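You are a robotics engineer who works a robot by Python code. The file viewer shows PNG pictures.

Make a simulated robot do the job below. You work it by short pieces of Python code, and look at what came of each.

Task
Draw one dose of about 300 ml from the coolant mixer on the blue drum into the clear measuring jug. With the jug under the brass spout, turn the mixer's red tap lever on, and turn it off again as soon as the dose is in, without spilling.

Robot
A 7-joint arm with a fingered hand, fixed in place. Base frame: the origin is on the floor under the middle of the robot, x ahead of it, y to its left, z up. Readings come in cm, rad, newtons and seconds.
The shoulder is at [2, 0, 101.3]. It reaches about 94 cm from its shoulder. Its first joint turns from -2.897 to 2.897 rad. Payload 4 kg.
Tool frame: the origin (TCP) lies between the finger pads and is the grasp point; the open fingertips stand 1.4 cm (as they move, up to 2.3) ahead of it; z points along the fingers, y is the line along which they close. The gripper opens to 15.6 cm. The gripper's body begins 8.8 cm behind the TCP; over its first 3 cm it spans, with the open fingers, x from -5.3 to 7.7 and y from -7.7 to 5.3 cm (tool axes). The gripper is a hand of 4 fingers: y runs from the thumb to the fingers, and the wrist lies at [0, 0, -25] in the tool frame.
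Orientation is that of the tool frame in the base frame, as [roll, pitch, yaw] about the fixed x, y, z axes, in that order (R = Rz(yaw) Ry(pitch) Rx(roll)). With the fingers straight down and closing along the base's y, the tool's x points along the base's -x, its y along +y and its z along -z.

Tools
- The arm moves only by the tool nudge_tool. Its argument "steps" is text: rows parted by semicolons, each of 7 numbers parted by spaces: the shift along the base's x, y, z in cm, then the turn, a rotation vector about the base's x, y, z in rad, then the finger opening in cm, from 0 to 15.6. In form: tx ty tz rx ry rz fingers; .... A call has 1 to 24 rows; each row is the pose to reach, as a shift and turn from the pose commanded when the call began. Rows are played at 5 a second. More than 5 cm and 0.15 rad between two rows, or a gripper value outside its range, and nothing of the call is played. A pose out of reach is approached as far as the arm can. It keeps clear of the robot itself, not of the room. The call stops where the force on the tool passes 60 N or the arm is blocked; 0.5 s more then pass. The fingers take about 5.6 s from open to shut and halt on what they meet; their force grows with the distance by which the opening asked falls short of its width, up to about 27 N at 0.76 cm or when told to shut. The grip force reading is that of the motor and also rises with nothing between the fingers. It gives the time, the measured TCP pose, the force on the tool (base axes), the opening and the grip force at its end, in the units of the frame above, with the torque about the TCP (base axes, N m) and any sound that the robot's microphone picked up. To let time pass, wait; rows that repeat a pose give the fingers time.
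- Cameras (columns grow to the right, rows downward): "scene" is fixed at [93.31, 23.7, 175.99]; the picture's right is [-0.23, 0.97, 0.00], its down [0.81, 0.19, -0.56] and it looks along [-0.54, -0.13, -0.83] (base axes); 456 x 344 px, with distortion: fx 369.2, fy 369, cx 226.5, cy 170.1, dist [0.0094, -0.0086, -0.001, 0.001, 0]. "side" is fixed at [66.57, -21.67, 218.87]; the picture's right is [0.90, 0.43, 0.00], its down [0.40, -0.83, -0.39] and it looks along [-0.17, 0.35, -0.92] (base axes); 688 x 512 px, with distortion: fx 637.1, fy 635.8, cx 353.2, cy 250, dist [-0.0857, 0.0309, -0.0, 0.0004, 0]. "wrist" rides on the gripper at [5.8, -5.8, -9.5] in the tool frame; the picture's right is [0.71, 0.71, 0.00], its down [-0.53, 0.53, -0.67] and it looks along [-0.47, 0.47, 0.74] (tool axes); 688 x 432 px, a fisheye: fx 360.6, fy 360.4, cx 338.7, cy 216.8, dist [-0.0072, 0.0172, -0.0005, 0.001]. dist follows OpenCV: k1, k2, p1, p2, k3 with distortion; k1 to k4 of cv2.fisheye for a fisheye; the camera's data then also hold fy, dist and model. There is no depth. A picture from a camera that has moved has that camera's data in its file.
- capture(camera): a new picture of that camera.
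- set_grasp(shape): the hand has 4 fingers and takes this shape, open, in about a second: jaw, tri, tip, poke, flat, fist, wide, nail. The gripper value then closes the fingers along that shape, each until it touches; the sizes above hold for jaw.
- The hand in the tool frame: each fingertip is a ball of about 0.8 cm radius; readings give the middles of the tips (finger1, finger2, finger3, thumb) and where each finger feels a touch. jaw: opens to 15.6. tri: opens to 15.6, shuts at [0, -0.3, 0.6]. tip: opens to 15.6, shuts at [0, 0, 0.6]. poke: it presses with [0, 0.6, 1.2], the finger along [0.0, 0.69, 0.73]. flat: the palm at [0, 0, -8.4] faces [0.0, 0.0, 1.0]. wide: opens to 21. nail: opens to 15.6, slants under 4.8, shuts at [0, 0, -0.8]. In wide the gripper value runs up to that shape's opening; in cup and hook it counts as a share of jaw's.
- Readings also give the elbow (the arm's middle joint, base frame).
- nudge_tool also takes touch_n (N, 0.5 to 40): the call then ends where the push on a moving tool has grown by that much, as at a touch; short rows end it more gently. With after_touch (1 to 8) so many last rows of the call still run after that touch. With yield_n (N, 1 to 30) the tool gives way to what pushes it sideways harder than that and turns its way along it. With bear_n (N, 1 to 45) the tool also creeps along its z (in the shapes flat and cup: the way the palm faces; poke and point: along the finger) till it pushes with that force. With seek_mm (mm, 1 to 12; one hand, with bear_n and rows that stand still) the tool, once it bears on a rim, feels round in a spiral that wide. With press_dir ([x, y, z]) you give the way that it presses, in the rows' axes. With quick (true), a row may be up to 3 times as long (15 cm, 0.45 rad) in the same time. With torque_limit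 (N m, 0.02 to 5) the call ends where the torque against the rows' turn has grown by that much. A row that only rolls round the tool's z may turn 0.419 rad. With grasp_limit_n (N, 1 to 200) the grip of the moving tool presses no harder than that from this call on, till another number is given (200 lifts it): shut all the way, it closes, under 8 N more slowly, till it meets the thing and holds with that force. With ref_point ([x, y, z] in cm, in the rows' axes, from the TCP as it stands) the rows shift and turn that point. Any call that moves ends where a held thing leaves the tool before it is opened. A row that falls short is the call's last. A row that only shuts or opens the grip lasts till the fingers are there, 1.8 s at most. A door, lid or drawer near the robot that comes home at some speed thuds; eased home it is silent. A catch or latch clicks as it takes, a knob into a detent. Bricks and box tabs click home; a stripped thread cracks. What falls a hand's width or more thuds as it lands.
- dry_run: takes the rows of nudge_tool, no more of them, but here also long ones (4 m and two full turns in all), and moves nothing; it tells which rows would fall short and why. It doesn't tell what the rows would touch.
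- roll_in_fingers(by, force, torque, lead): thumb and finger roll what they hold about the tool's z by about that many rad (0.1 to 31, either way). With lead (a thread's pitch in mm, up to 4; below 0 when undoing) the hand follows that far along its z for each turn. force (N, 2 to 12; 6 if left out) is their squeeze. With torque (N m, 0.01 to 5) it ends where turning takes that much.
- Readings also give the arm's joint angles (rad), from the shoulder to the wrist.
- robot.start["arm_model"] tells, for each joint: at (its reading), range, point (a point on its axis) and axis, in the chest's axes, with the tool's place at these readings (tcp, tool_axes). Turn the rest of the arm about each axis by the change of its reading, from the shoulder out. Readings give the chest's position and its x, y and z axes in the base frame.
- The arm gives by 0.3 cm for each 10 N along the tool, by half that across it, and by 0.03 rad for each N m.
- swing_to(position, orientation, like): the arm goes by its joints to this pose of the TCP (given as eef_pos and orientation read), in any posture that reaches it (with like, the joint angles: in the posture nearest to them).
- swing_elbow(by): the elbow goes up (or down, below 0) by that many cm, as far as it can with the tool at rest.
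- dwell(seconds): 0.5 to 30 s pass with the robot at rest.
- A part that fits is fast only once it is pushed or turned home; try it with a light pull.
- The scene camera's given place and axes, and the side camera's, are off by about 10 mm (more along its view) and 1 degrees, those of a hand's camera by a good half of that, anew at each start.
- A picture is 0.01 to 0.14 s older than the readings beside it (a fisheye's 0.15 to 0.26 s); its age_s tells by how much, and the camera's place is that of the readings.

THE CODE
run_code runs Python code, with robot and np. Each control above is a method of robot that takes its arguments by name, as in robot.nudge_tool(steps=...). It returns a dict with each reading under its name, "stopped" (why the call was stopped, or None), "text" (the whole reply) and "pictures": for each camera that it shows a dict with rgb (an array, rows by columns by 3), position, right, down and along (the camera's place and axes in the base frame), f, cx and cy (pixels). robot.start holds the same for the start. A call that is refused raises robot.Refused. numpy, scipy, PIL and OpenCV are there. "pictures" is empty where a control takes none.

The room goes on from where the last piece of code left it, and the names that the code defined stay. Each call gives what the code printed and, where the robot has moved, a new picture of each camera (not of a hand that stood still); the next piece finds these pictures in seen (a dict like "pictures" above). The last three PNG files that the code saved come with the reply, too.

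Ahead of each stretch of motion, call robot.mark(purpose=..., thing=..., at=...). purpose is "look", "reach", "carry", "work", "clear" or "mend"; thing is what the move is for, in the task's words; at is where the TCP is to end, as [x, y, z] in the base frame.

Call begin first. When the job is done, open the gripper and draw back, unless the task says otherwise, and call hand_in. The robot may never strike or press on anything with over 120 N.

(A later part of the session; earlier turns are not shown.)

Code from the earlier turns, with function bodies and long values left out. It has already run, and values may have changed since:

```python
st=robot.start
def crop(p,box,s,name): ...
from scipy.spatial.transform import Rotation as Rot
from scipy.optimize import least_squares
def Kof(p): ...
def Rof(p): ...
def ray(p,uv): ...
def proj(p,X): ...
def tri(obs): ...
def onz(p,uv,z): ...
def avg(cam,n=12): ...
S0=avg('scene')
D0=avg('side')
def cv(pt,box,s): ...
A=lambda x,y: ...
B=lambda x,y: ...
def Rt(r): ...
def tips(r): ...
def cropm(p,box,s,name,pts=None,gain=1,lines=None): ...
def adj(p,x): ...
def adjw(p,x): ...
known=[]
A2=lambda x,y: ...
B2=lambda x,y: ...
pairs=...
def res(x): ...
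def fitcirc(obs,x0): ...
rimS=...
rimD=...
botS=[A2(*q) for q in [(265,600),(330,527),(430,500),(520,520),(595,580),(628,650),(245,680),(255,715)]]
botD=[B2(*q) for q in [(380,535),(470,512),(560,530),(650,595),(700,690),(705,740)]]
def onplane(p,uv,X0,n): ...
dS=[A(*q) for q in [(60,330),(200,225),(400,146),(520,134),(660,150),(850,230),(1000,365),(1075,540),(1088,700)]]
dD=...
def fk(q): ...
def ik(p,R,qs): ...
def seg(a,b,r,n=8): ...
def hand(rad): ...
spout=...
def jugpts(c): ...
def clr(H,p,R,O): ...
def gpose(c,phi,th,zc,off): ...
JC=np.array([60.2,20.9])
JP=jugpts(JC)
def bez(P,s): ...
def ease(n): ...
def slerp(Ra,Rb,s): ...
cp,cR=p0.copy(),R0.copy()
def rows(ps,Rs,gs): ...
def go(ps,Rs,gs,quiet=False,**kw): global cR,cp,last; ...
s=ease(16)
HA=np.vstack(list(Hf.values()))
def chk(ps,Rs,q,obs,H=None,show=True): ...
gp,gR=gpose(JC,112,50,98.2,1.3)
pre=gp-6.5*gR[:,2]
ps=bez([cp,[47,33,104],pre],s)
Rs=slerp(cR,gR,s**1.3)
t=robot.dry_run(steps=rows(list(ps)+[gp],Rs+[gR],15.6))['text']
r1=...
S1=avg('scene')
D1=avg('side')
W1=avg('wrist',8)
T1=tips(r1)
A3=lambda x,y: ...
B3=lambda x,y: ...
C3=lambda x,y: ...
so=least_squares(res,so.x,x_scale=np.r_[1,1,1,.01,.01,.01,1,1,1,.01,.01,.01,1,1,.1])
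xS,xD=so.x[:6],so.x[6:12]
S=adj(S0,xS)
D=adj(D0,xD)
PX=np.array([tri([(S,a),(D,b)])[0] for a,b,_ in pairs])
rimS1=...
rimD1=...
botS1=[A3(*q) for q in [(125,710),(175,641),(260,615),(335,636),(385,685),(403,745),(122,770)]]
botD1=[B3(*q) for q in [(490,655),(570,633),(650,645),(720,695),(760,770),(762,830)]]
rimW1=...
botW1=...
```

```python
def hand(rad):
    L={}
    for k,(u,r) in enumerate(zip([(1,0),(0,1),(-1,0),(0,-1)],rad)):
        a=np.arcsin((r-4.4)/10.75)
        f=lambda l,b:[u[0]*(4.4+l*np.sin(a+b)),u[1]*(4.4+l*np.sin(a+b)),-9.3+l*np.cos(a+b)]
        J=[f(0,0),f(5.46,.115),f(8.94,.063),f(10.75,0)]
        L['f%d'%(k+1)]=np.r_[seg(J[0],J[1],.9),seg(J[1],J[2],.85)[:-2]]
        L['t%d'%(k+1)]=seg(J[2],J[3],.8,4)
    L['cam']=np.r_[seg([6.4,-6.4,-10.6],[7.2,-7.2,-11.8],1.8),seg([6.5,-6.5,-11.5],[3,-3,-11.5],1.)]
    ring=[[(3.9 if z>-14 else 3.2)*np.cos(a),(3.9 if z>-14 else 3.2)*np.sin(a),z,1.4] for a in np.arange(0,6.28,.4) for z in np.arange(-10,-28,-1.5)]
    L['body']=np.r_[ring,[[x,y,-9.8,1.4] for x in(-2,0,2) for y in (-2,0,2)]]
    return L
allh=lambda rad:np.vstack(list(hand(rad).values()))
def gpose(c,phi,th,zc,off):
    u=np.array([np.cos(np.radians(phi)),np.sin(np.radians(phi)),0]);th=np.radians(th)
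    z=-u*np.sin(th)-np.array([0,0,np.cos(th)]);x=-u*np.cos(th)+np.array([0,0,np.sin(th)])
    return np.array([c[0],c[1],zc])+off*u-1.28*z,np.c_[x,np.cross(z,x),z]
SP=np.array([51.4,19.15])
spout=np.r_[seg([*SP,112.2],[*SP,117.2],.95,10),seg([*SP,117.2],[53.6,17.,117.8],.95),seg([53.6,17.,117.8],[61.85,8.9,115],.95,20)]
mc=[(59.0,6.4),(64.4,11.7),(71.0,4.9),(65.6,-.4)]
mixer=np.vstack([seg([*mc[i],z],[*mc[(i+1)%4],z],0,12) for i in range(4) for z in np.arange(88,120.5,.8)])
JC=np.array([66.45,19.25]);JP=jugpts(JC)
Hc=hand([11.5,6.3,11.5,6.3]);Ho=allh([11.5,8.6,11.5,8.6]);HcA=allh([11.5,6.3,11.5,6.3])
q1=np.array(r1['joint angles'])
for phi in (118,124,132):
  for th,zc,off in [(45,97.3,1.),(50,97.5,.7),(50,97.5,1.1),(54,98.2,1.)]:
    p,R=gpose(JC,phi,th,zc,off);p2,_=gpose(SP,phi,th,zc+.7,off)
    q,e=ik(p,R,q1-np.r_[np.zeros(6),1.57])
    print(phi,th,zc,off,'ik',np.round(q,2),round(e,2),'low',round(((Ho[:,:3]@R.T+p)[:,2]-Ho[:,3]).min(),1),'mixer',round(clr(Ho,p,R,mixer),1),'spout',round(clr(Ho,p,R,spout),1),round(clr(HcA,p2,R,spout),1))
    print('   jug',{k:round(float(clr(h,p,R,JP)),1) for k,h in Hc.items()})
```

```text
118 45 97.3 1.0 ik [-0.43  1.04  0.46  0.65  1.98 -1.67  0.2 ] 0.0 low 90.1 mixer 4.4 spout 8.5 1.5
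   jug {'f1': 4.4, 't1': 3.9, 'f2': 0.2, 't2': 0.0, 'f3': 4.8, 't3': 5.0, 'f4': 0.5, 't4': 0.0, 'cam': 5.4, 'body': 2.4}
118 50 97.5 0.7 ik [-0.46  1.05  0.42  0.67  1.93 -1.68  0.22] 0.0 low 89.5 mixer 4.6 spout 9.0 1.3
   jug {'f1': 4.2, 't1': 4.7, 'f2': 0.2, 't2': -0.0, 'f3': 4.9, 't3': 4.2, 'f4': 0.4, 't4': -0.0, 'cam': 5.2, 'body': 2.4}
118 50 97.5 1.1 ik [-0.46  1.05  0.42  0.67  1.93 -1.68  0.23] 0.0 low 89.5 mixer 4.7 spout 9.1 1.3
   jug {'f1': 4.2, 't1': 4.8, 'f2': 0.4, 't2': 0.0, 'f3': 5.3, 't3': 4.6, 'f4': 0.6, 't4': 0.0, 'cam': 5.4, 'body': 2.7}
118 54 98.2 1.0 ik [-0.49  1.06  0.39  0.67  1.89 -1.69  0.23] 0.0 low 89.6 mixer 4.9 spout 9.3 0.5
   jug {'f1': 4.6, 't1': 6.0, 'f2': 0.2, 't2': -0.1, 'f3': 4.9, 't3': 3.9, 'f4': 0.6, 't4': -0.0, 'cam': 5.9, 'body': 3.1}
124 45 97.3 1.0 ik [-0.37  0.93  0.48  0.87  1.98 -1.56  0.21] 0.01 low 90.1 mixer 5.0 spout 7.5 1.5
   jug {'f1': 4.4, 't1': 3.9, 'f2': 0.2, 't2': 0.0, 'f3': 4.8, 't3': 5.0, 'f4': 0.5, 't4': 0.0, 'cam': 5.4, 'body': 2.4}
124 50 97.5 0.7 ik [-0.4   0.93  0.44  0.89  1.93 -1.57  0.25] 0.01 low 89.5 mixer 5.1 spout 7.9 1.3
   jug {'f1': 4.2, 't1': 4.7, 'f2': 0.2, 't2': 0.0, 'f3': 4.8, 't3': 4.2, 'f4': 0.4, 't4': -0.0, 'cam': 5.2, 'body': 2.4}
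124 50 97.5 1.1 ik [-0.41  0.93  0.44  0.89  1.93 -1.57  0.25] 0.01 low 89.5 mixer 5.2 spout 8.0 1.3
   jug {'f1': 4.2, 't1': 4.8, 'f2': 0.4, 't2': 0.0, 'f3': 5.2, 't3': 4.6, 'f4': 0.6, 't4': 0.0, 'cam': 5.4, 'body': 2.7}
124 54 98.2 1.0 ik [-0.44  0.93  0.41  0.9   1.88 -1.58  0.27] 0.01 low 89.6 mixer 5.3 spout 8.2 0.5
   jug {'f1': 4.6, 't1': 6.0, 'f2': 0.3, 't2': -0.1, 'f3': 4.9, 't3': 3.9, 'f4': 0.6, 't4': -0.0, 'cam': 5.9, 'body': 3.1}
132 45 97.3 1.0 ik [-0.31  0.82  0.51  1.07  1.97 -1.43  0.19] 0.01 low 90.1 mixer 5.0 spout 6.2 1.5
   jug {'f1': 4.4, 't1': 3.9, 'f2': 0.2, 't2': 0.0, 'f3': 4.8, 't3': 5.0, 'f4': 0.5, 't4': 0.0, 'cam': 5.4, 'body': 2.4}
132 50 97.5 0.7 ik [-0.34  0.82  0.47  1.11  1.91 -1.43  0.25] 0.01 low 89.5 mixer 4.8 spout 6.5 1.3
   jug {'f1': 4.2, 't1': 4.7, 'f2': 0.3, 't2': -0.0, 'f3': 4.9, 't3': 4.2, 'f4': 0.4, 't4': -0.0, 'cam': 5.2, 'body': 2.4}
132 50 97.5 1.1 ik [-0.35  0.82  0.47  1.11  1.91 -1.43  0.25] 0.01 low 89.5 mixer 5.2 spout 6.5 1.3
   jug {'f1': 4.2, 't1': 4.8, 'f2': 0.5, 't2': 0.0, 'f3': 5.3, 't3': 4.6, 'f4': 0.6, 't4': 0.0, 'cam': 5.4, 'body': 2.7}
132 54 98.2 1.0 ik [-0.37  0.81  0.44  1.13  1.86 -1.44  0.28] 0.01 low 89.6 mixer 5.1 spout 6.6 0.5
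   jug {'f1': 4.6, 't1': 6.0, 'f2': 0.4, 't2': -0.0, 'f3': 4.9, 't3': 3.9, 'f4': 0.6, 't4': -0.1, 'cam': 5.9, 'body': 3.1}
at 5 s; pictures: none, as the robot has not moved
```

```python
from scipy.spatial import cKDTree
from scipy.optimize import differential_evolution
gp,gR=gpose(JC,124,45,96.9,.9)
kj=cKDTree(JP[:,:3]);ks=cKDTree(spout[:,:3])
Rz=lambda a:Rot.from_rotvec([0,0,a]).as_matrix()
gR0=gR@Rz(np.pi/2)
sm=lambda x:(lambda t:t*t*(3-2*t))(np.clip(x,0,1))
def path(x,n=20):
    t=np.arange(1,n+1)/n
    ps=bez([cp,cp+x[:3],gp+x[3:6],gp],sm(t))
    Rs=[R@Rz(-np.pi/2*k) for R,k in zip(slerp(cR,gR0,sm(t/x[6])),sm((t-x[7])/(x[8]-x[7])))]
    return ps,Rs
Hs=Ho[Ho[:,2]>-14]
def ev(ps,Rs,H=Hs):
    o=[]
    for p,R in zip(ps,Rs):
        X=H[:,:3]@R.T+p
        o.append([(kj.query(X)[0]-H[:,3]).min(),(ks.query(X)[0]-H[:,3]-.95).min(),(X[:,2]-H[:,3]).min()-88.1,np.linalg.norm(p-25*R[:,2]-[2,0,101.3])])
    return np.array(o)
def cost(x):
    ps,Rs=path(x);o=ev(ps,Rs)
    return np.linalg.norm(np.diff(ps,axis=0),axis=1).sum()*.2+5*(max(0,1.2-o[:,0].min())+max(0,2.8-o[:,1].min())+max(0,1.5-o[:,2].min())+max(0,o[:,3].max()-68.3))+.5*np.maximum(0,2-o[:,0]).mean()-(x[8]-x[7])
de=differential_evolution(cost,[(0,8),(-4,2),(-5,2),(-6,1),(0,6),(0,6),(.4,1),(0,.25),(.55,.95)],maxiter=25,popsize=8,seed=1,polish=False)
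print(np.round(de.x,2),de.fun);ps,Rs=path(de.x)
print(np.round(np.c_[ps,ev(ps,Rs)],1))
print(robot.dry_run(steps=rows(ps,Rs,15.6))['text'])
```

```text
[ 2.2  -1.11 -2.24 -5.22  5.75  5.22  0.41  0.    0.95] 2.8179773977887392
[[ 57.7  27.1 102.7   5.5   6.5   6.9  68.2]
 [ 57.9  27.1 102.6   5.3   6.1   6.8  67.9]
 [ 58.1  27.  102.4   5.    5.6   6.7  67.4]
 [ 58.3  26.8 102.2   4.8   5.    6.7  66.8]
 [ 58.6  26.7 102.    4.5   4.7   6.7  66.2]
 [ 58.9  26.6 101.9   4.1   4.    6.8  65.8]
 [ 59.2  26.4 101.7   3.6   3.1   7.   65.5]
 [ 59.6  26.2 101.6   2.9   2.8   7.3  65.4]
 [ 60.   26.  101.5   2.3   3.1   7.7  65.5]
 [ 60.4  25.7 101.4   1.7   4.    7.3  65.6]
 [ 60.9  25.3 101.2   1.3   5.1   6.5  65.7]
 [ 61.4  24.9 101.    1.2   6.3   5.7  65.7]
 [ 62.   24.3 100.7   1.5   7.2   5.   65.8]
 [ 62.7  23.7 100.2   1.8   7.4   4.4  65.8]
 [ 63.3  23.   99.7   2.1   7.4   3.7  65.8]
 [ 64.   22.3  99.2   2.2   7.5   3.1  65.8]
 [ 64.5  21.7  98.7   2.    7.5   2.5  65.7]
 [ 65.   21.2  98.2   1.4   7.5   2.1  65.7]
 [ 65.3  20.9  97.9   1.    7.6   1.8  65.7]
 [ 65.4  20.7  97.8   0.9   7.6   1.6  65.7]]
every row is in reach
fingertips at the last pose, as now bent (base frame): [[68.9, 15.4, 103.1], [58.8, 15.7, 97.3], [62.4, 25.2, 91.4], [72.5, 25.0, 97.4]]
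at 5 s; pictures: scene, wrist, side
```

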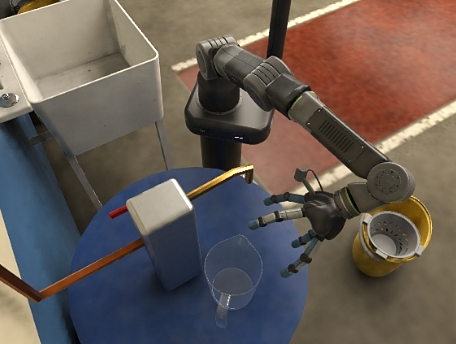

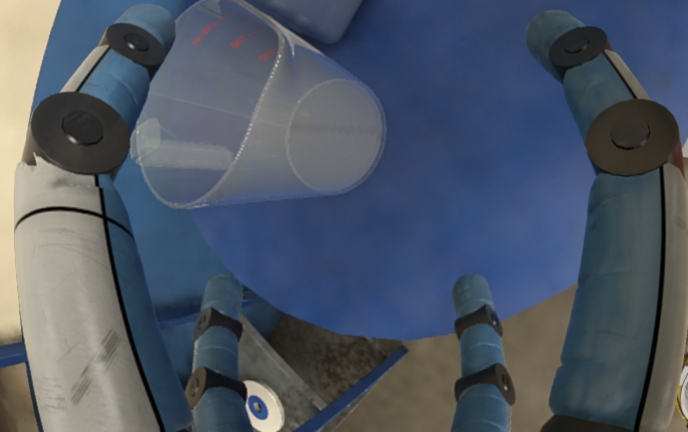

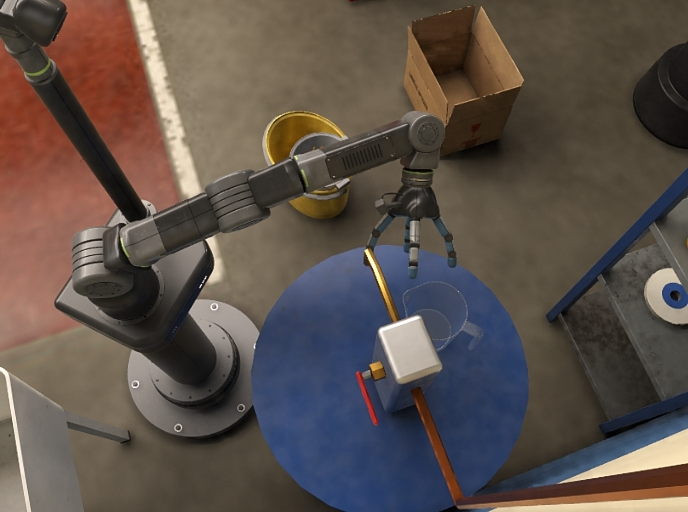

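```python
robot.mark(purpose='reach',thing='clear measuring jug',at=[float(v) for v in gp])
r=robot.set_grasp(shape='tip');print(r['text'])
if np.abs(np.array(r['fingertips'])-np.array([[11.5,0,-1.2],[0,8.6,.6],[-11.5,0,-1.2],[0,-8.6,.6]])).max()<.8:
    r2=go(ps,Rs,15.6)
```

```text
t: 5.5
eef_pos: [57.55, 27.14, 102.76]
orientation: [-2.265, -0.001, -2.762]
ft_force: [-0.8, -0.6, -0.1]
ft_torque: [0.0, 0.02, -0.04]
grip_width: 15.55
grip_force: 0.0
shape: tip
fingertips: [[11.26, 0.0, -0.99], [0.06, 8.58, 0.64], [-11.3, 0.03, -0.96], [0.0, -8.67, 0.59]]
joint angles: [-0.627, 1.042, 0.421, 0.557, 1.957, -1.93, 1.869]
elbow: [25.35, 18.81, 114.92]
chest position: [0.02, 0.1, 101.3]
chest axes: [[1.0, 0.0, 0.0], [0.0, 1.0, 0.0], [0.0, 0.0, 1.0]]
t: 9.8
eef_pos: [65.33, 20.87, 97.73]
orientation: [-3.138, -0.785, -0.978]
ft_force: [0.0, -0.8, 0.1]
ft_torque: [0.01, -0.01, 0.0]
grip_width: 15.5
grip_force: 0.0
shape: tip
fingertips: [[11.46, -0.02, -1.07], [0.06, 8.58, 0.64], [-11.33, -0.04, -1.07], [0.0, -8.67, 0.59]]
joint angles: [-0.325, 0.946, 0.588, 0.888, 1.899, -1.583, 0.237]
elbow: [28.3, 10.74, 117.95]
joints allow a turn about the tool's z of: [2.793, -3.142]
chest position: [0.02, 0.1, 101.3]
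chest axes: [[1.0, 0.0, 0.0], [0.0, 1.0, 0.0], [0.0, 0.0, 1.0]]
at 10 s; pictures: scene, wrist, side
```

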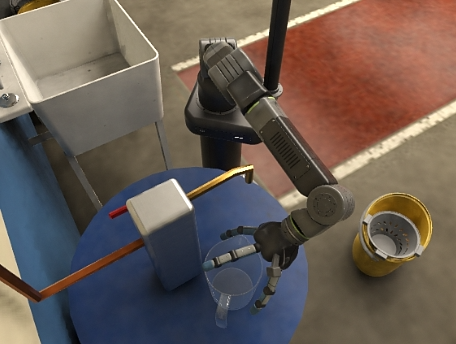

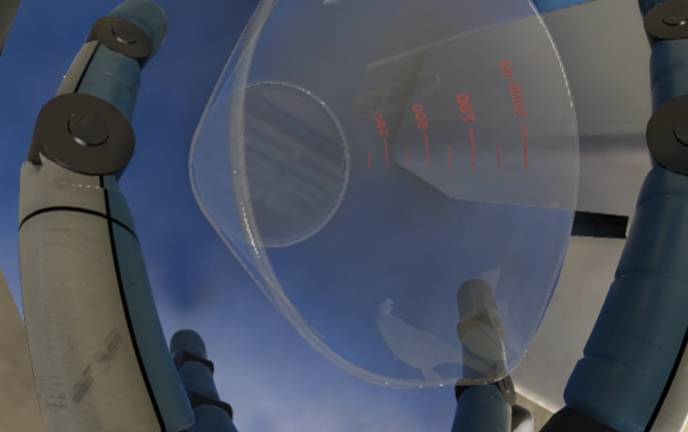

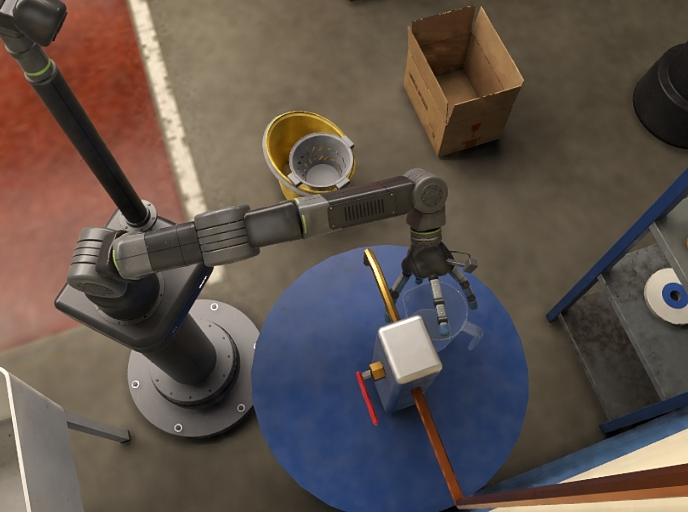

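```python
W2=avg('wrist',8);S2=avg('scene',6);D2=avg('side',6)
circ=lambda c,z,r,n=72:np.c_[c[0]+r*np.cos(np.linspace(0,2*np.pi,n,endpoint=False)),c[1]+r*np.sin(np.linspace(0,2*np.pi,n,endpoint=False)),np.full(n,z)]
T2=tips(r2)
cropm(W2,(170,0,610,410),3,'a.png',proj(W2,np.r_[circ(JC,102.6,5.9),circ(JC,88.65,4.73),T2]),gain=1.3)
cropm(W2,(340,50,550,190),6,'b.png',gain=1.3)
cropm(S2,(185,190,320,335),7,'c.png',proj(S,T2))
print(T2,(T2[1]+T2[3])/2)
```

```text
[[ 69.44989429  14.78280469 106.58716797]
 [ 58.50447151  15.64936478  97.29787877]
 [ 60.45972249  28.16479627  90.47867292]
 [ 72.74313456  25.38731736  97.33467751]] [65.62380303 20.51834107 97.31627814]
at 10 s; pictures: a.png, b.png, c.png
```

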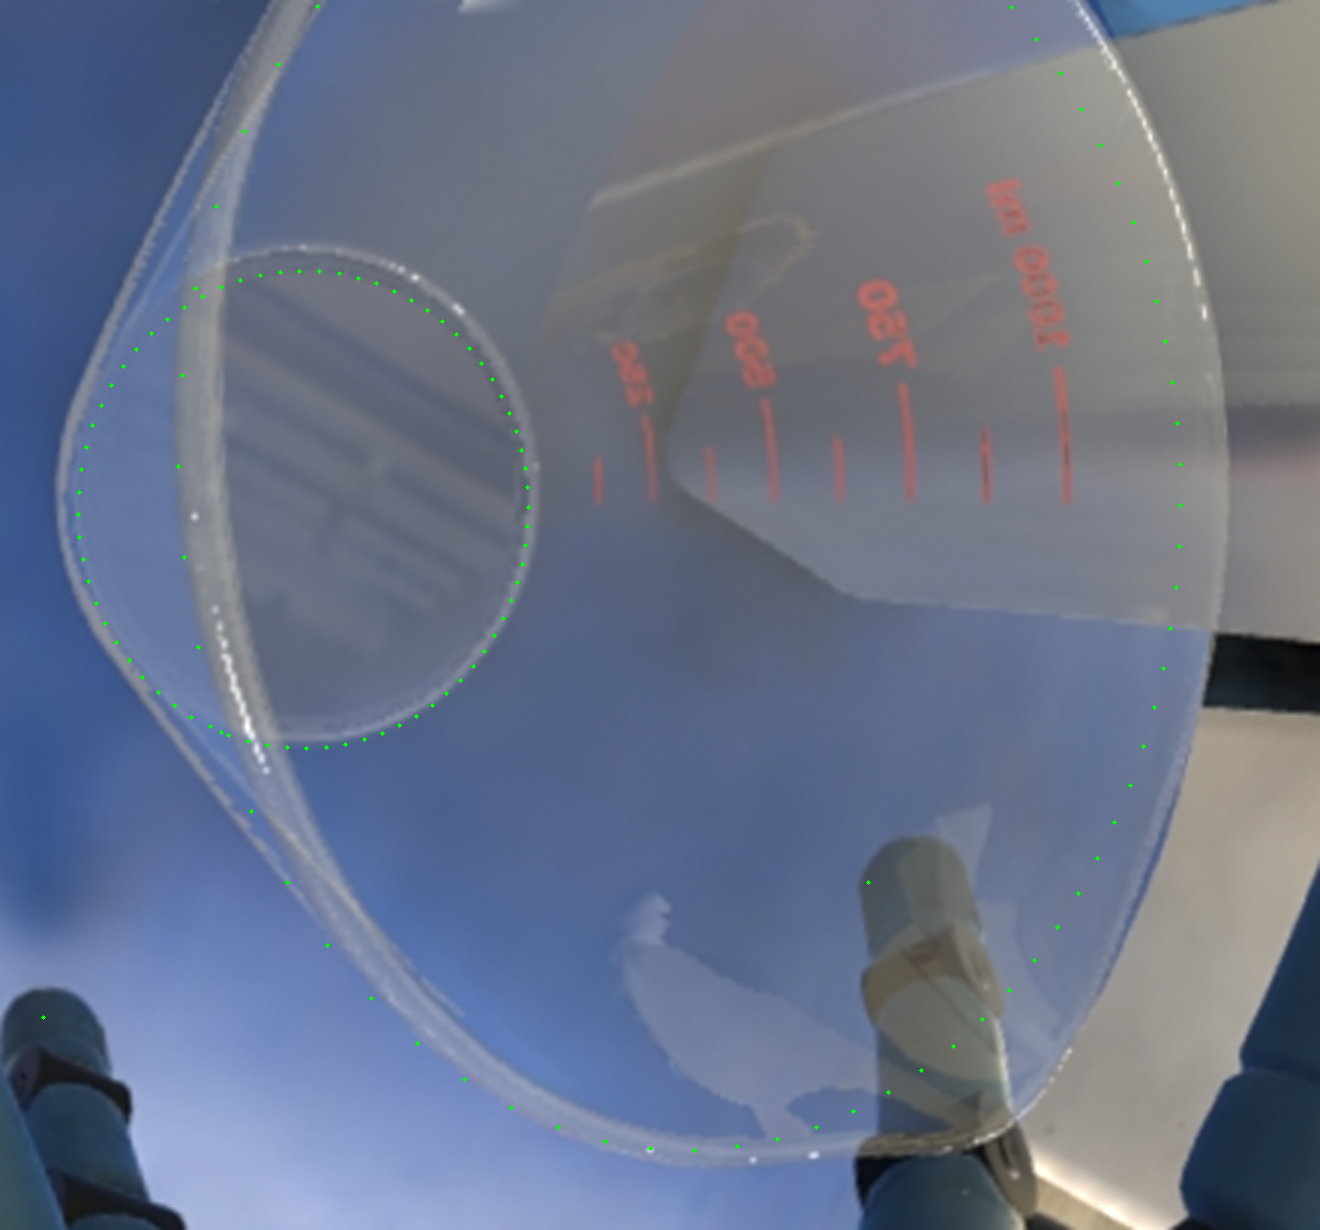

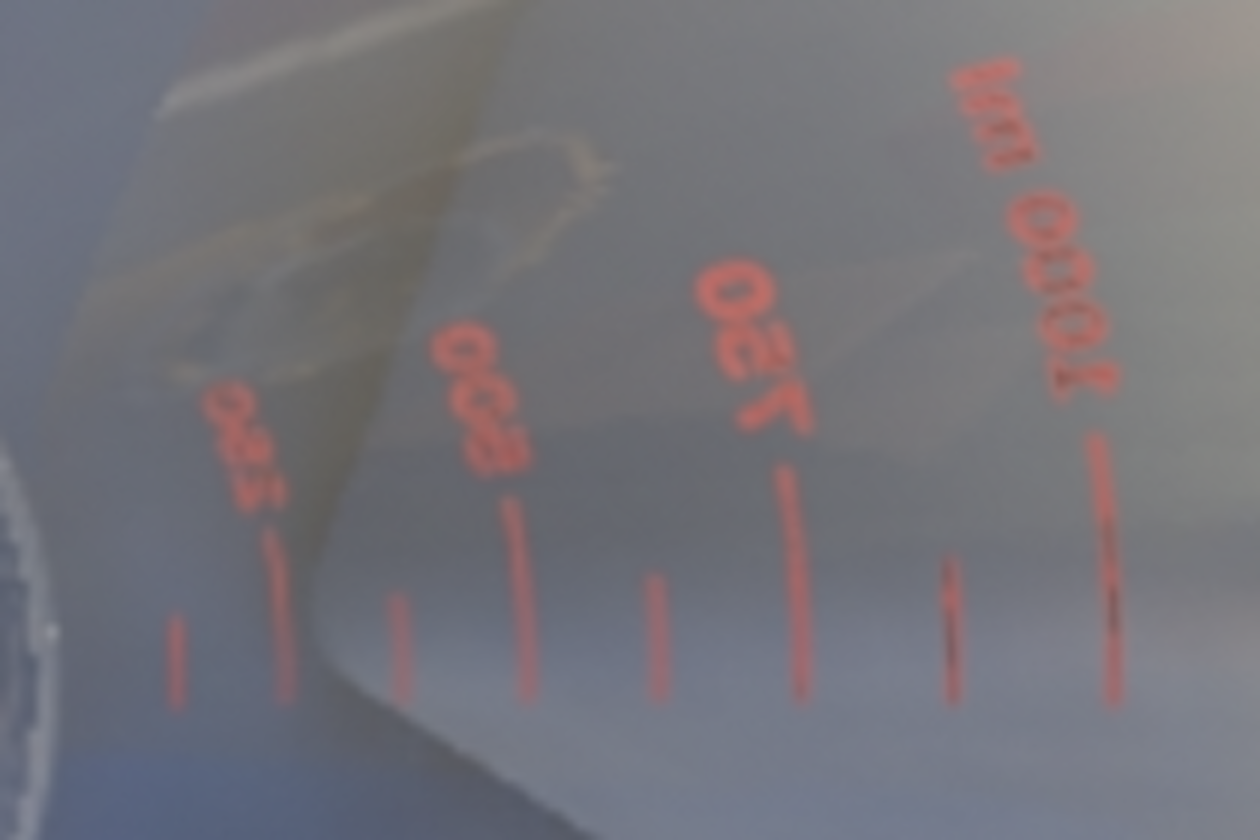

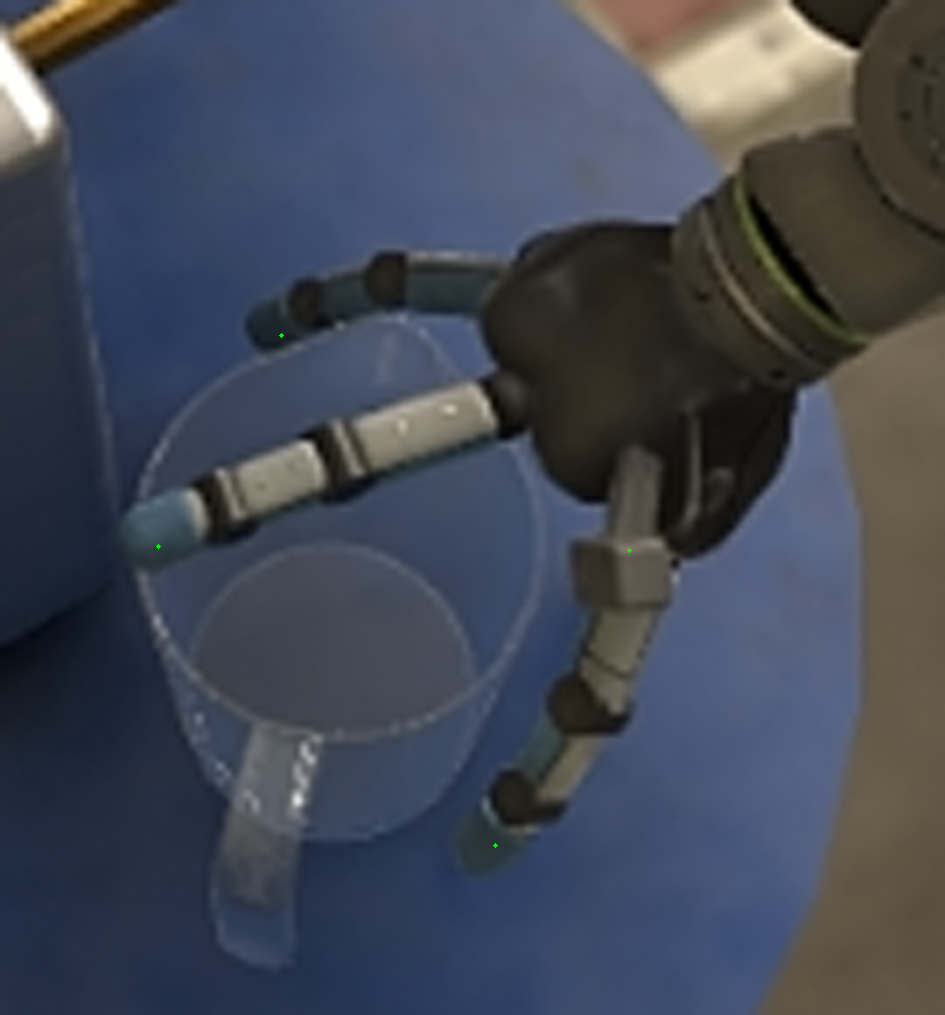

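```python
r3=go([cp]*2,[cR]*2,[11.5,9.8],grasp_limit_n=12)
```

```text
t: 12.5
eef_pos: [65.34, 20.87, 97.72]
orientation: [-3.136, -0.785, -0.978]
ft_force: [0.0, 0.0, -0.6]
mean force: [0.06, 0.02, -0.03]
ft_torque: [0.01, 0.03, -0.02]
grip_width: 10.43
grip_force: 12.1
shape: tip
fingertips: [[10.1, 0.05, -0.09], [0.01, 5.91, 0.63], [-10.14, 0.04, -0.06], [0.02, -6.18, 0.64]]
touch: [-, [-0.04, 5.37, 0.62], -, [0.2, -5.72, 0.71]]
joint angles: [-0.325, 0.946, 0.588, 0.888, 1.899, -1.581, 0.237]
elbow: [28.3, 10.74, 117.95]
joints allow a turn about the tool's z of: [2.793, -3.142]
chest position: [0.02, 0.1, 101.3]
chest axes: [[1.0, 0.0, 0.0], [0.0, 1.0, 0.0], [0.0, 0.0, 1.0]]
at 12 s; pictures: scene, wrist, side
```

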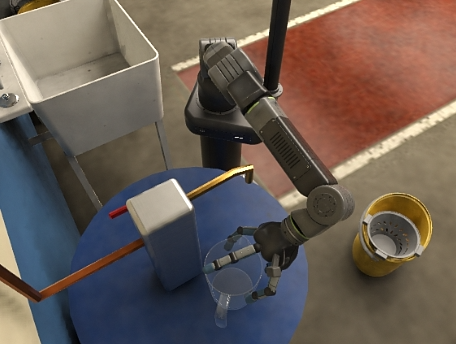

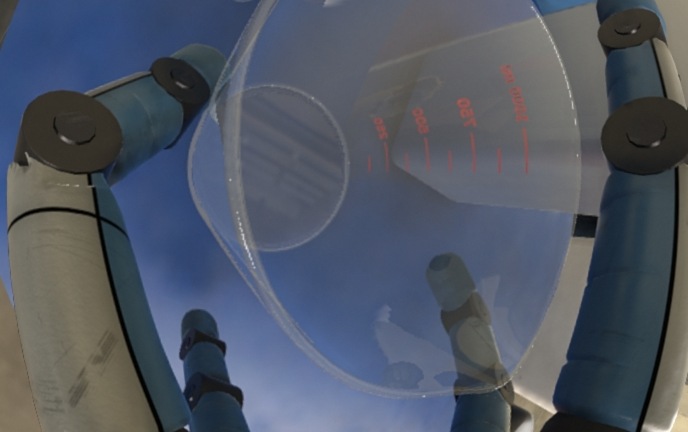

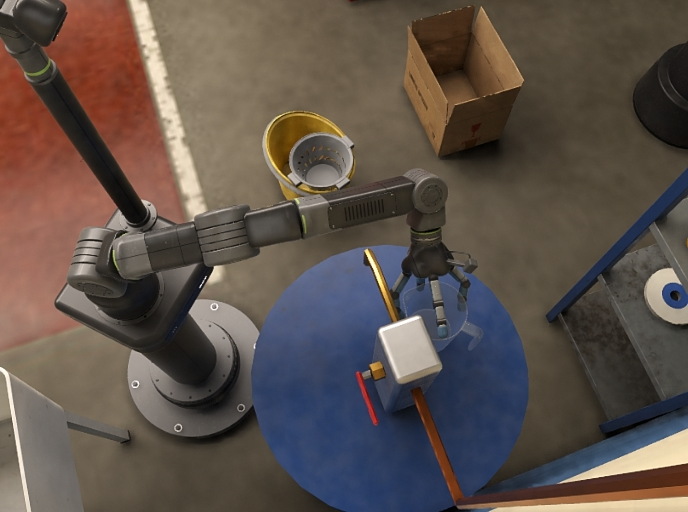

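```python
dxy=np.r_[SP-JC+[.1,.1],0]
tgt=cp+dxy
robot.mark(purpose='carry',thing='clear measuring jug',at=[float(v) for v in tgt])
n=14;t=np.arange(1,n+1)/n
u=sm((t-.1)/.9)
ps=cp+u[:,None]*dxy+np.c_[0*t,1.2*np.sin(np.pi*u**.6),1.0*sm(t/.2)-.3*sm((t-.7)/.3)]
H3=allh([11.,8.6,11.,8.6])
print(min(clr(H3,p,cR,spout) for p in ps))
r4=go(ps,[cR]*n,9.8)
S4=avg('scene',6);D4=avg('side',6)
cropm(S4,(190,140,330,290),7,'a.png',proj(S,tips(r4)))
cropm(D4,(320,210,450,345),7,'b.png',proj(D,tips(r4)))
```

```text
2.193486661293793
t: 15.9
eef_pos: [50.35, 20.82, 98.52]
orientation: [-3.137, -0.785, -0.975]
ft_force: [0.1, 0.0, -1.3]
ft_torque: [0.01, 0.01, 0.0]
grip_width: 11.44
grip_force: 11.5
shape: tip
fingertips: [[9.33, 0.01, 0.23], [0.01, 5.91, 0.63], [-9.36, -0.01, 0.29], [0.02, -6.18, 0.64]]
touch: [-, [-0.03, 5.44, 0.62], -, [0.06, -5.68, 0.83]]
joint angles: [-0.229, 0.552, 0.696, 1.567, 2.058, -1.543, 0.571]
elbow: [20.99, 6.62, 127.44]
joints allow a turn about the tool's z of: [2.443, -3.665]
chest position: [0.02, 0.1, 101.3]
chest axes: [[1.0, 0.0, 0.0], [0.0, 1.0, 0.0], [0.0, 0.0, 1.0]]
at 16 s; pictures: scene, wrist, side, a.png, b.png
```

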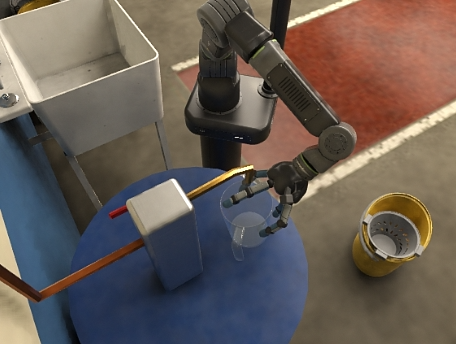

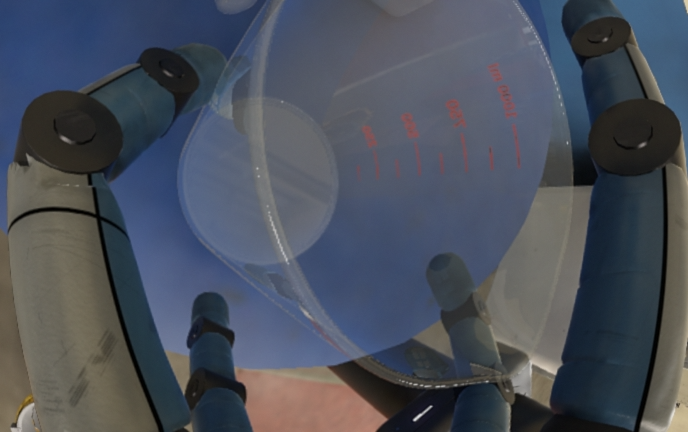

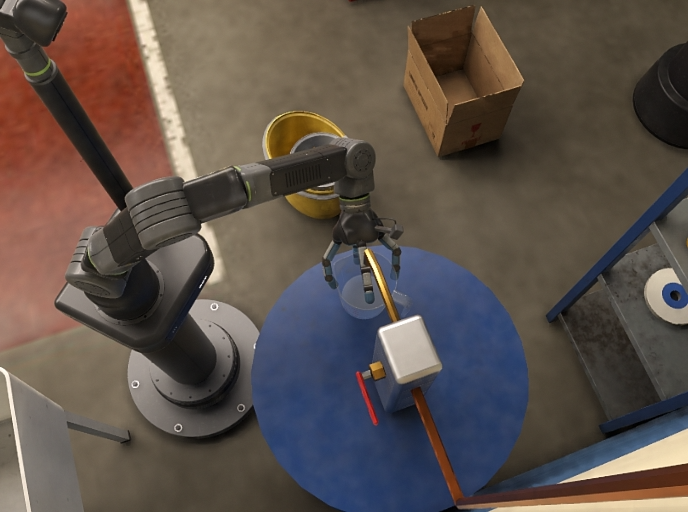

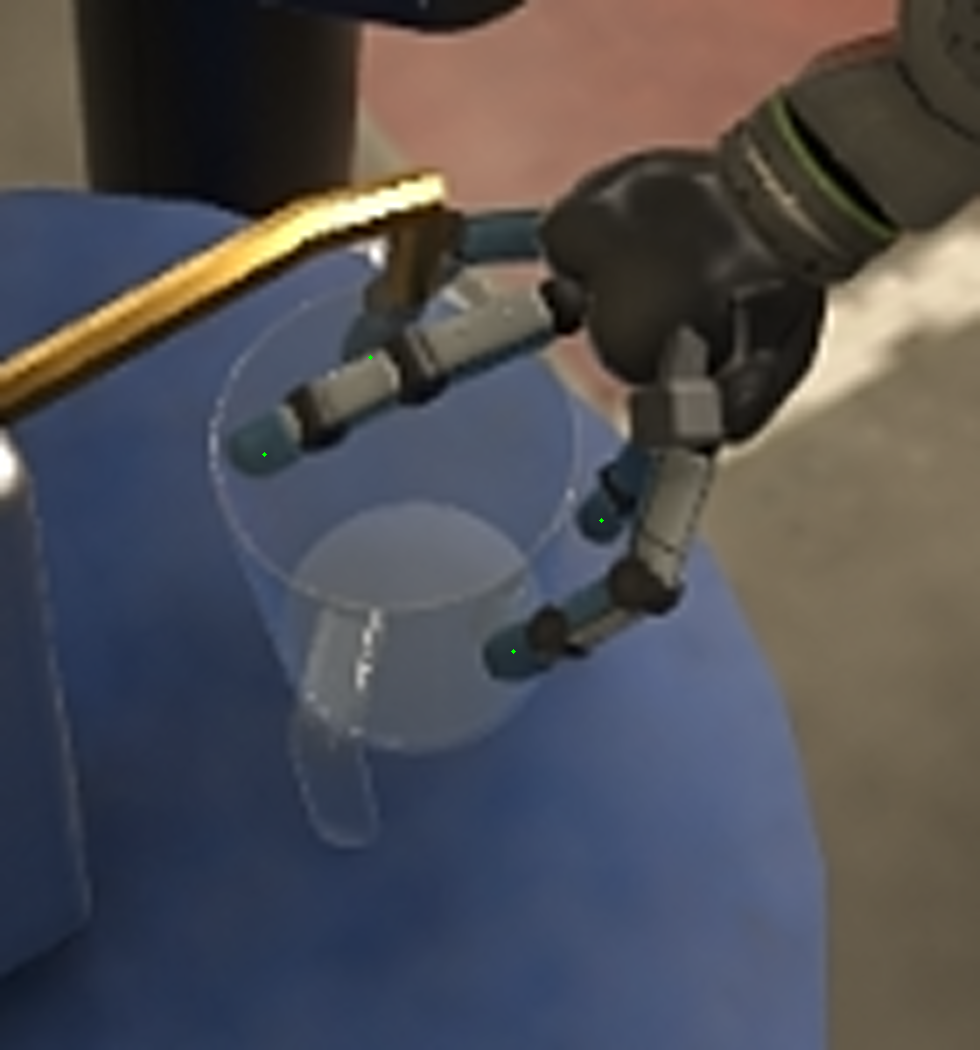

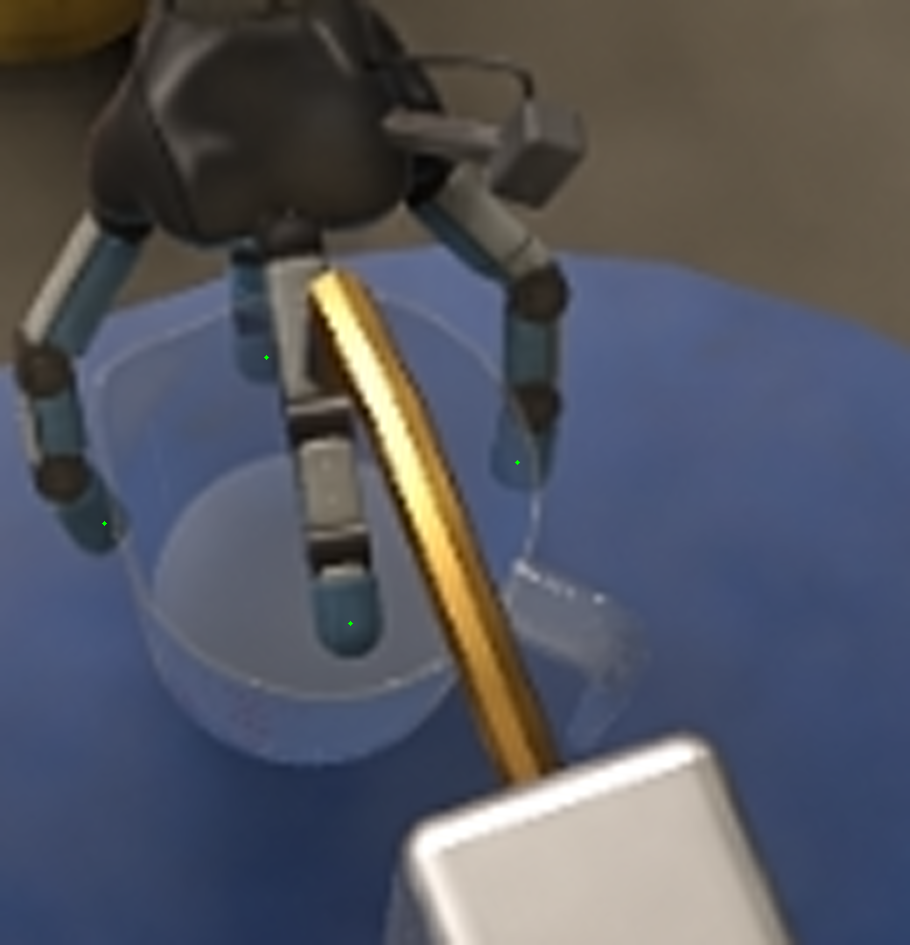

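```python
A4=lambda x,y: cv((x,y),(190,140),7); B4=lambda x,y: cv((x,y),(320,210),7)
rimS4=[A4(*q) for q in [(290,313),(243,360),(215,440),(235,525),(290,583),(350,607),(420,610),(480,596),(530,560),(570,497),(578,430)]]
rimD4=[B4(*q) for q in [(400,300),(450,327),(500,385),(537,470),(535,525),(440,665),(390,688),(330,697),(260,685),(190,650),(145,600)]]
botS4=[A4(*q) for q in [(300,565),(350,520),(420,503),(480,518),(525,560)]]
botD4=[B4(*q) for q in [(280,457),(220,475),(175,520),(155,580)]]
def f(x):
    R=Rot.from_rotvec([x[3],x[4],0]).as_matrix();n=R[:,2];r=[]
    for h,rad,obs in [(13.95,5.88,[(S,rimS4),(D,rimD4)]),(0,4.73,[(S,botS4),(D,botD4)])]:
        c=x[:3]+h*n
        for p,uvs in obs: r+=[np.linalg.norm(onplane(p,uv,c,n)-c)-rad for uv in uvs]
    return r
o=least_squares(f,[51,19,89,0,0]);print(np.round(o.x,3),np.std(o.fun),cR[:,1])
```

```text
[5.0940e+01 2.0161e+01 8.9218e+01 8.1000e-02 5.7000e-02] 0.06197658755760769 [-8.29037573e-01 -5.59192903e-01  5.02287703e-17]
at 16 s; pictures: none, as the robot has not moved
```

```python
pc=cp+.63*cR[:,2];ax=cR[:,1].copy()
ps=[];Rs=[]
for k in ease(5):
    Q=Rot.from_rotvec(ax*.088*k).as_matrix();Rs.append(Q@cR);ps.append(pc+Q@(cp-pc)+[0,0,-.8*k])
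r5=go(ps,Rs,9.8)
```

```text
t: 17.4
eef_pos: [50.43, 20.82, 97.69]
orientation: [-3.138, -0.872, -0.976]
ft_force: [0.4, -0.2, -1.9]
ft_torque: [0.06, 0.02, 0.01]
grip_width: 11.45
grip_force: 11.7
shape: tip
fingertips: [[8.96, -0.05, 0.37], [0.19, 5.93, 0.64], [-8.84, 0.03, 0.45], [0.02, -6.18, 0.64]]
touch: [-, [0.16, 5.4, 0.63], -, [0.19, -5.73, 0.7]]
joint angles: [-0.281, 0.586, 0.663, 1.581, 1.986, -1.578, 0.628]
elbow: [20.94, 8.14, 126.82]
joints allow a turn about the tool's z of: [2.443, -3.665]
chest position: [0.02, 0.1, 101.3]
chest axes: [[1.0, 0.0, 0.0], [0.0, 1.0, 0.0], [0.0, 0.0, 1.0]]
at 17 s; pictures: scene, wrist, side
```

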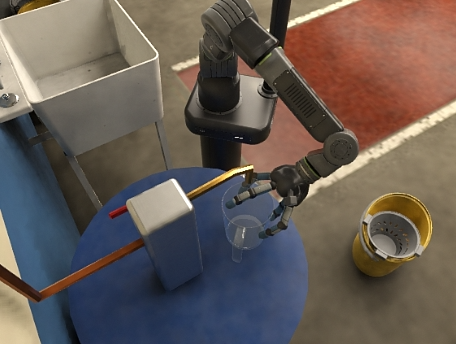

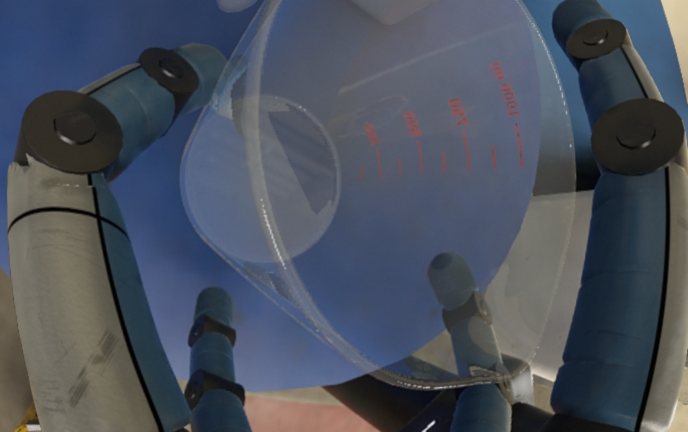

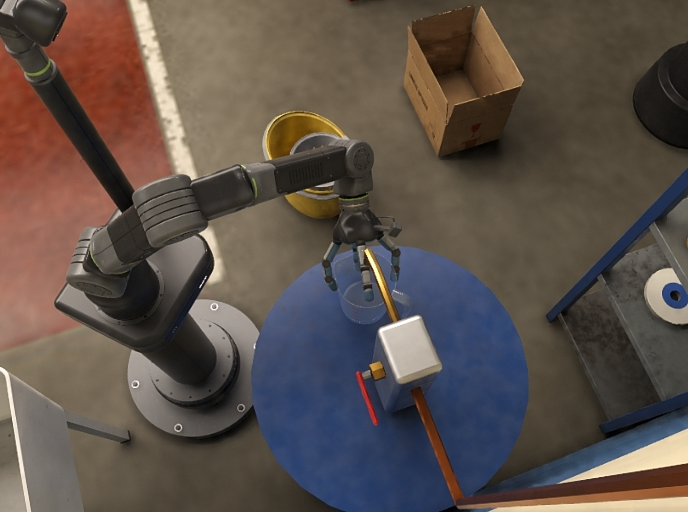

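```python
B5=lambda x,y: cv((x,y),(345,350),12)
dB=(PX[6]-PX[3]+PX[5]-PX[4]);dB[2]=0;dB/=np.linalg.norm(dB);nI=np.array([-dB[1],dB[0],0]);MC=PX[3:7].mean(0)
print('back',np.degrees(np.arctan2(dB[1],dB[0])),MC, np.degrees(np.arctan2(*(MC[:2]-SP)[::-1])))
LE=PX[2]
for n,uv in [('lever front end',(158,278)),('pivot',(178,330)),('end',(368,880))]:
    X=onplane(D,B5(*uv),LE,nI);print(n,np.round(X,2),np.round([(X-MC)@dB,(X-MC)@nI],2))
for n,uv in [('stem',(265,297)),('nut',(390,250))]:
    X=onplane(D,B5(*uv),MC,dB);print(n,np.round(X,2),np.round([(X-MC)@dB,(X-MC)@nI],2))
PV=onplane(D,B5(178,330),LE,nI);PV[2]=LE[2]
def lpose(ang,rad=7.3,yaw=0,back=0):
    R=Rz(yaw)@np.c_[dB,[0,0,-1],nI];Q=Rot.from_rotvec(-nI*ang).as_matrix()
    R=Q@R;return PV+Q@dB*rad-(.6+back)*R[:,2],R
q5=np.array(r5['joint angles'])
for yaw in (0,-.2,-.4):
  for a in (-1.2,-.6,0,.6,1.2):
    p,R=lpose(a,yaw=yaw)
    q,e=ik(p,R,np.array([.5,.6,0,1.5,1.8,.6,1.5]));print(yaw,a,np.round(p,1),np.round(q,2),round(e,2),np.round(fk(q)[2][3],0))
p,R=lpose(0);q,e=ik(p,R,np.array([.5,.6,0,1.5,-1.3,-1.2,-1.5]));print(np.round(q,2),e)
```

```text
back -45.737807859749914 [ 64.99127691   5.64709303 119.86698378] -44.81312569464477
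lever front end [ 58.5    0.37 110.5 ] [-0.75 -8.33]
pivot [ 59.1   -0.24 110.77] [ 0.1  -8.33]
end [ 64.74  -6.03 110.1 ] [ 8.19 -8.33]
stem [ 60.     0.78 110.44] [ 0.   -6.97]
nut [ 61.35   2.1  110.75] [ 0.   -5.08]
0 -1.2 [ 60.5  -2.6 103.5] [1.19 0.68 0.88 1.94 1.53 0.96 1.85] 0.01 [ 13. -19. 125.]
0 -0.6 [ 62.9  -5.  106.2] [1.17 0.69 0.87 1.8  1.45 0.96 1.39] 0.01 [ 14. -20. 125.]
0 0 [ 63.8  -5.9 110.3] [1.18 0.65 0.9  1.73 1.4  0.96 0.92] 0.01 [ 13. -19. 126.]
0 0.6 [ 62.9  -5.  114.5] [1.24 0.57 0.97 1.74 1.41 0.96 0.4 ] 0.01 [ 11. -17. 128.]
0 1.2 [ 60.5  -2.6 117.1] [ 1.35  0.45  1.09  1.83  1.47  0.96 -0.18] 0.02 [  9. -15. 130.]
-0.2 -1.2 [ 60.5  -2.5 103.6] [0.92 0.4  0.56 1.98 1.62 0.96 1.99] 0.01 [ 13. -11. 130.]
-0.2 -0.6 [ 62.8  -4.9 106.3] [0.89 0.4  0.51 1.94 1.74 0.96 1.36] 0.01 [ 13. -11. 130.]
-0.2 0 [ 63.7  -5.8 110.3] [1.02 0.42 0.67 1.91 1.81 0.96 0.73] 0.01 [ 12. -12. 130.]
-0.2 0.6 [ 62.8  -4.9 114.4] [1.23 0.48 0.93 1.92 1.8  0.96 0.11] 0.02 [ 11. -15. 129.]
-0.2 1.2 [ 60.5  -2.5 117. ] [ 1.39  0.56  1.16  1.95  1.71  0.96 -0.49] 0.02 [  9. -17. 128.]
-0.4 -1.2 [ 60.5  -2.5 103.8] [0.45 0.24 0.07 1.98 1.58 0.89 2.19] 0.01 [ 12.  -5. 132.]
-0.4 -0.6 [ 62.8  -4.8 106.3] [0.46 0.23 0.09 2.03 1.91 0.84 1.39] 0.0 [ 12.  -4. 132.]
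-0.4 0 [ 63.6  -5.7 110.3] [0.55 0.25 0.2  2.06 2.19 0.96 0.62] 0.01 [ 12.  -5. 132.]
-0.4 0.6 [ 62.8  -4.8 114.3] [ 1.27  0.49  1.03  2.05  2.15  0.96 -0.21] 0.02 [ 10. -15. 129.]
-0.4 1.2 [ 60.5  -2.5 116.9] [ 1.41  0.76  1.26  2.02  1.89  0.96 -0.81] 0.02 [  9. -22. 124.]
[ 0.48  0.47 -0.01  1.73 -1.38 -1.33 -2.22] 0.0041028040178958305
at 17 s; pictures: none, as the robot has not moved
```

```python
LE=PX[2];PV[2]=110.4
def lpose(ang,rad=7.0,yaw=0,pitch=0,back=0,follow=1):
    R=Rot.from_rotvec(-dB*pitch).as_matrix()@Rz(yaw)@np.c_[dB,[0,0,-1],nI];Q=Rot.from_rotvec(-nI*ang).as_matrix()
    R=Rot.from_rotvec(-nI*ang*follow).as_matrix()@R;return PV+Q@dB*rad-(.6+back)*R[:,2],R
uo=np.array([np.cos(np.radians(124)),np.sin(np.radians(124)),0])
JP=jugpts(SP);kj=cKDTree(JP[:,:3])
pA=cp+uo*11+[0,0,1.5]
for yaw,pitch in [(0,0),(-.2,0),(-.4,0),(0,.3),(-.2,.3),(0,.5)]:
    pB,RB=lpose(0,yaw=yaw,pitch=pitch,back=6)
    t=np.arange(1,15)/14
    ps=list(bez([pA,pA+[-16,8,7],[32,-14,112],pB],t));Rs=slerp(cR,RB,t)
    for a in (0,.6,1.2,0,-.6,-1.2):
        p,R=lpose(a,yaw=yaw,pitch=pitch);ps.append(p);Rs.append(R)
    print(yaw,pitch,np.round(RB[:,2],2),np.round(ev(ps,Rs,Ho).min(0),1),robot.dry_run(steps=rows([pA]+ps,[cR]+Rs,14.))['text'].split('\n')[0])
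```

```text
0 0 [0.72 0.7  0.  ] [ 6.9  7.3  4.2 26.1] would fall short: row 9, 10, 15, 16, 17, 19, 20, 21 (row 9: joint 4 at its end (1 is at the shoulder); short by 4.3 cm and 0.122 rad; another posture of the arm reaches the last pose)
-0.2 0 [0.84 0.54 0.  ] [ 7.   6.4  4.1 25. ] would fall short: row 9, 10, 11, 12, 13, 14, 17, 18, 19 (row 9: joint 4 at its end (1 is at the shoulder); short by 5.0 cm and 0.14 rad; another posture of the arm reaches the last pose)
-0.4 0 [0.93 0.36 0.  ] [ 7.1  4.3  4.1 23.7] would fall short: row 9, 10, 11, 12, 13, 14, 15, 16 (row 9: joint 4 at its end (1 is at the shoulder); short by 4.5 cm and 0.105 rad; another posture of the arm reaches the last pose)
0 0.3 [ 0.68  0.67 -0.3 ] [ 6.9  5.7  4.3 30.4] would fall short: row 21 (row 21: joint 2, 5 at its end (1 is at the shoulder); short by 1.7 cm and 0.262 rad; another posture of the arm reaches the last pose)
-0.2 0.3 [ 0.81  0.51 -0.29] [ 7.   5.7  4.2 29.3] every row is in reach
0 0.5 [ 0.63  0.61 -0.48] [ 6.9  4.5  4.3 33.2] would fall short: row 21 (row 21: joint 2, 5 at its end (1 is at the shoulder); short by 1.0 cm and 0.14 rad; another posture of the arm reaches the last pose)
at 17 s; pictures: scene, wrist, side
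```

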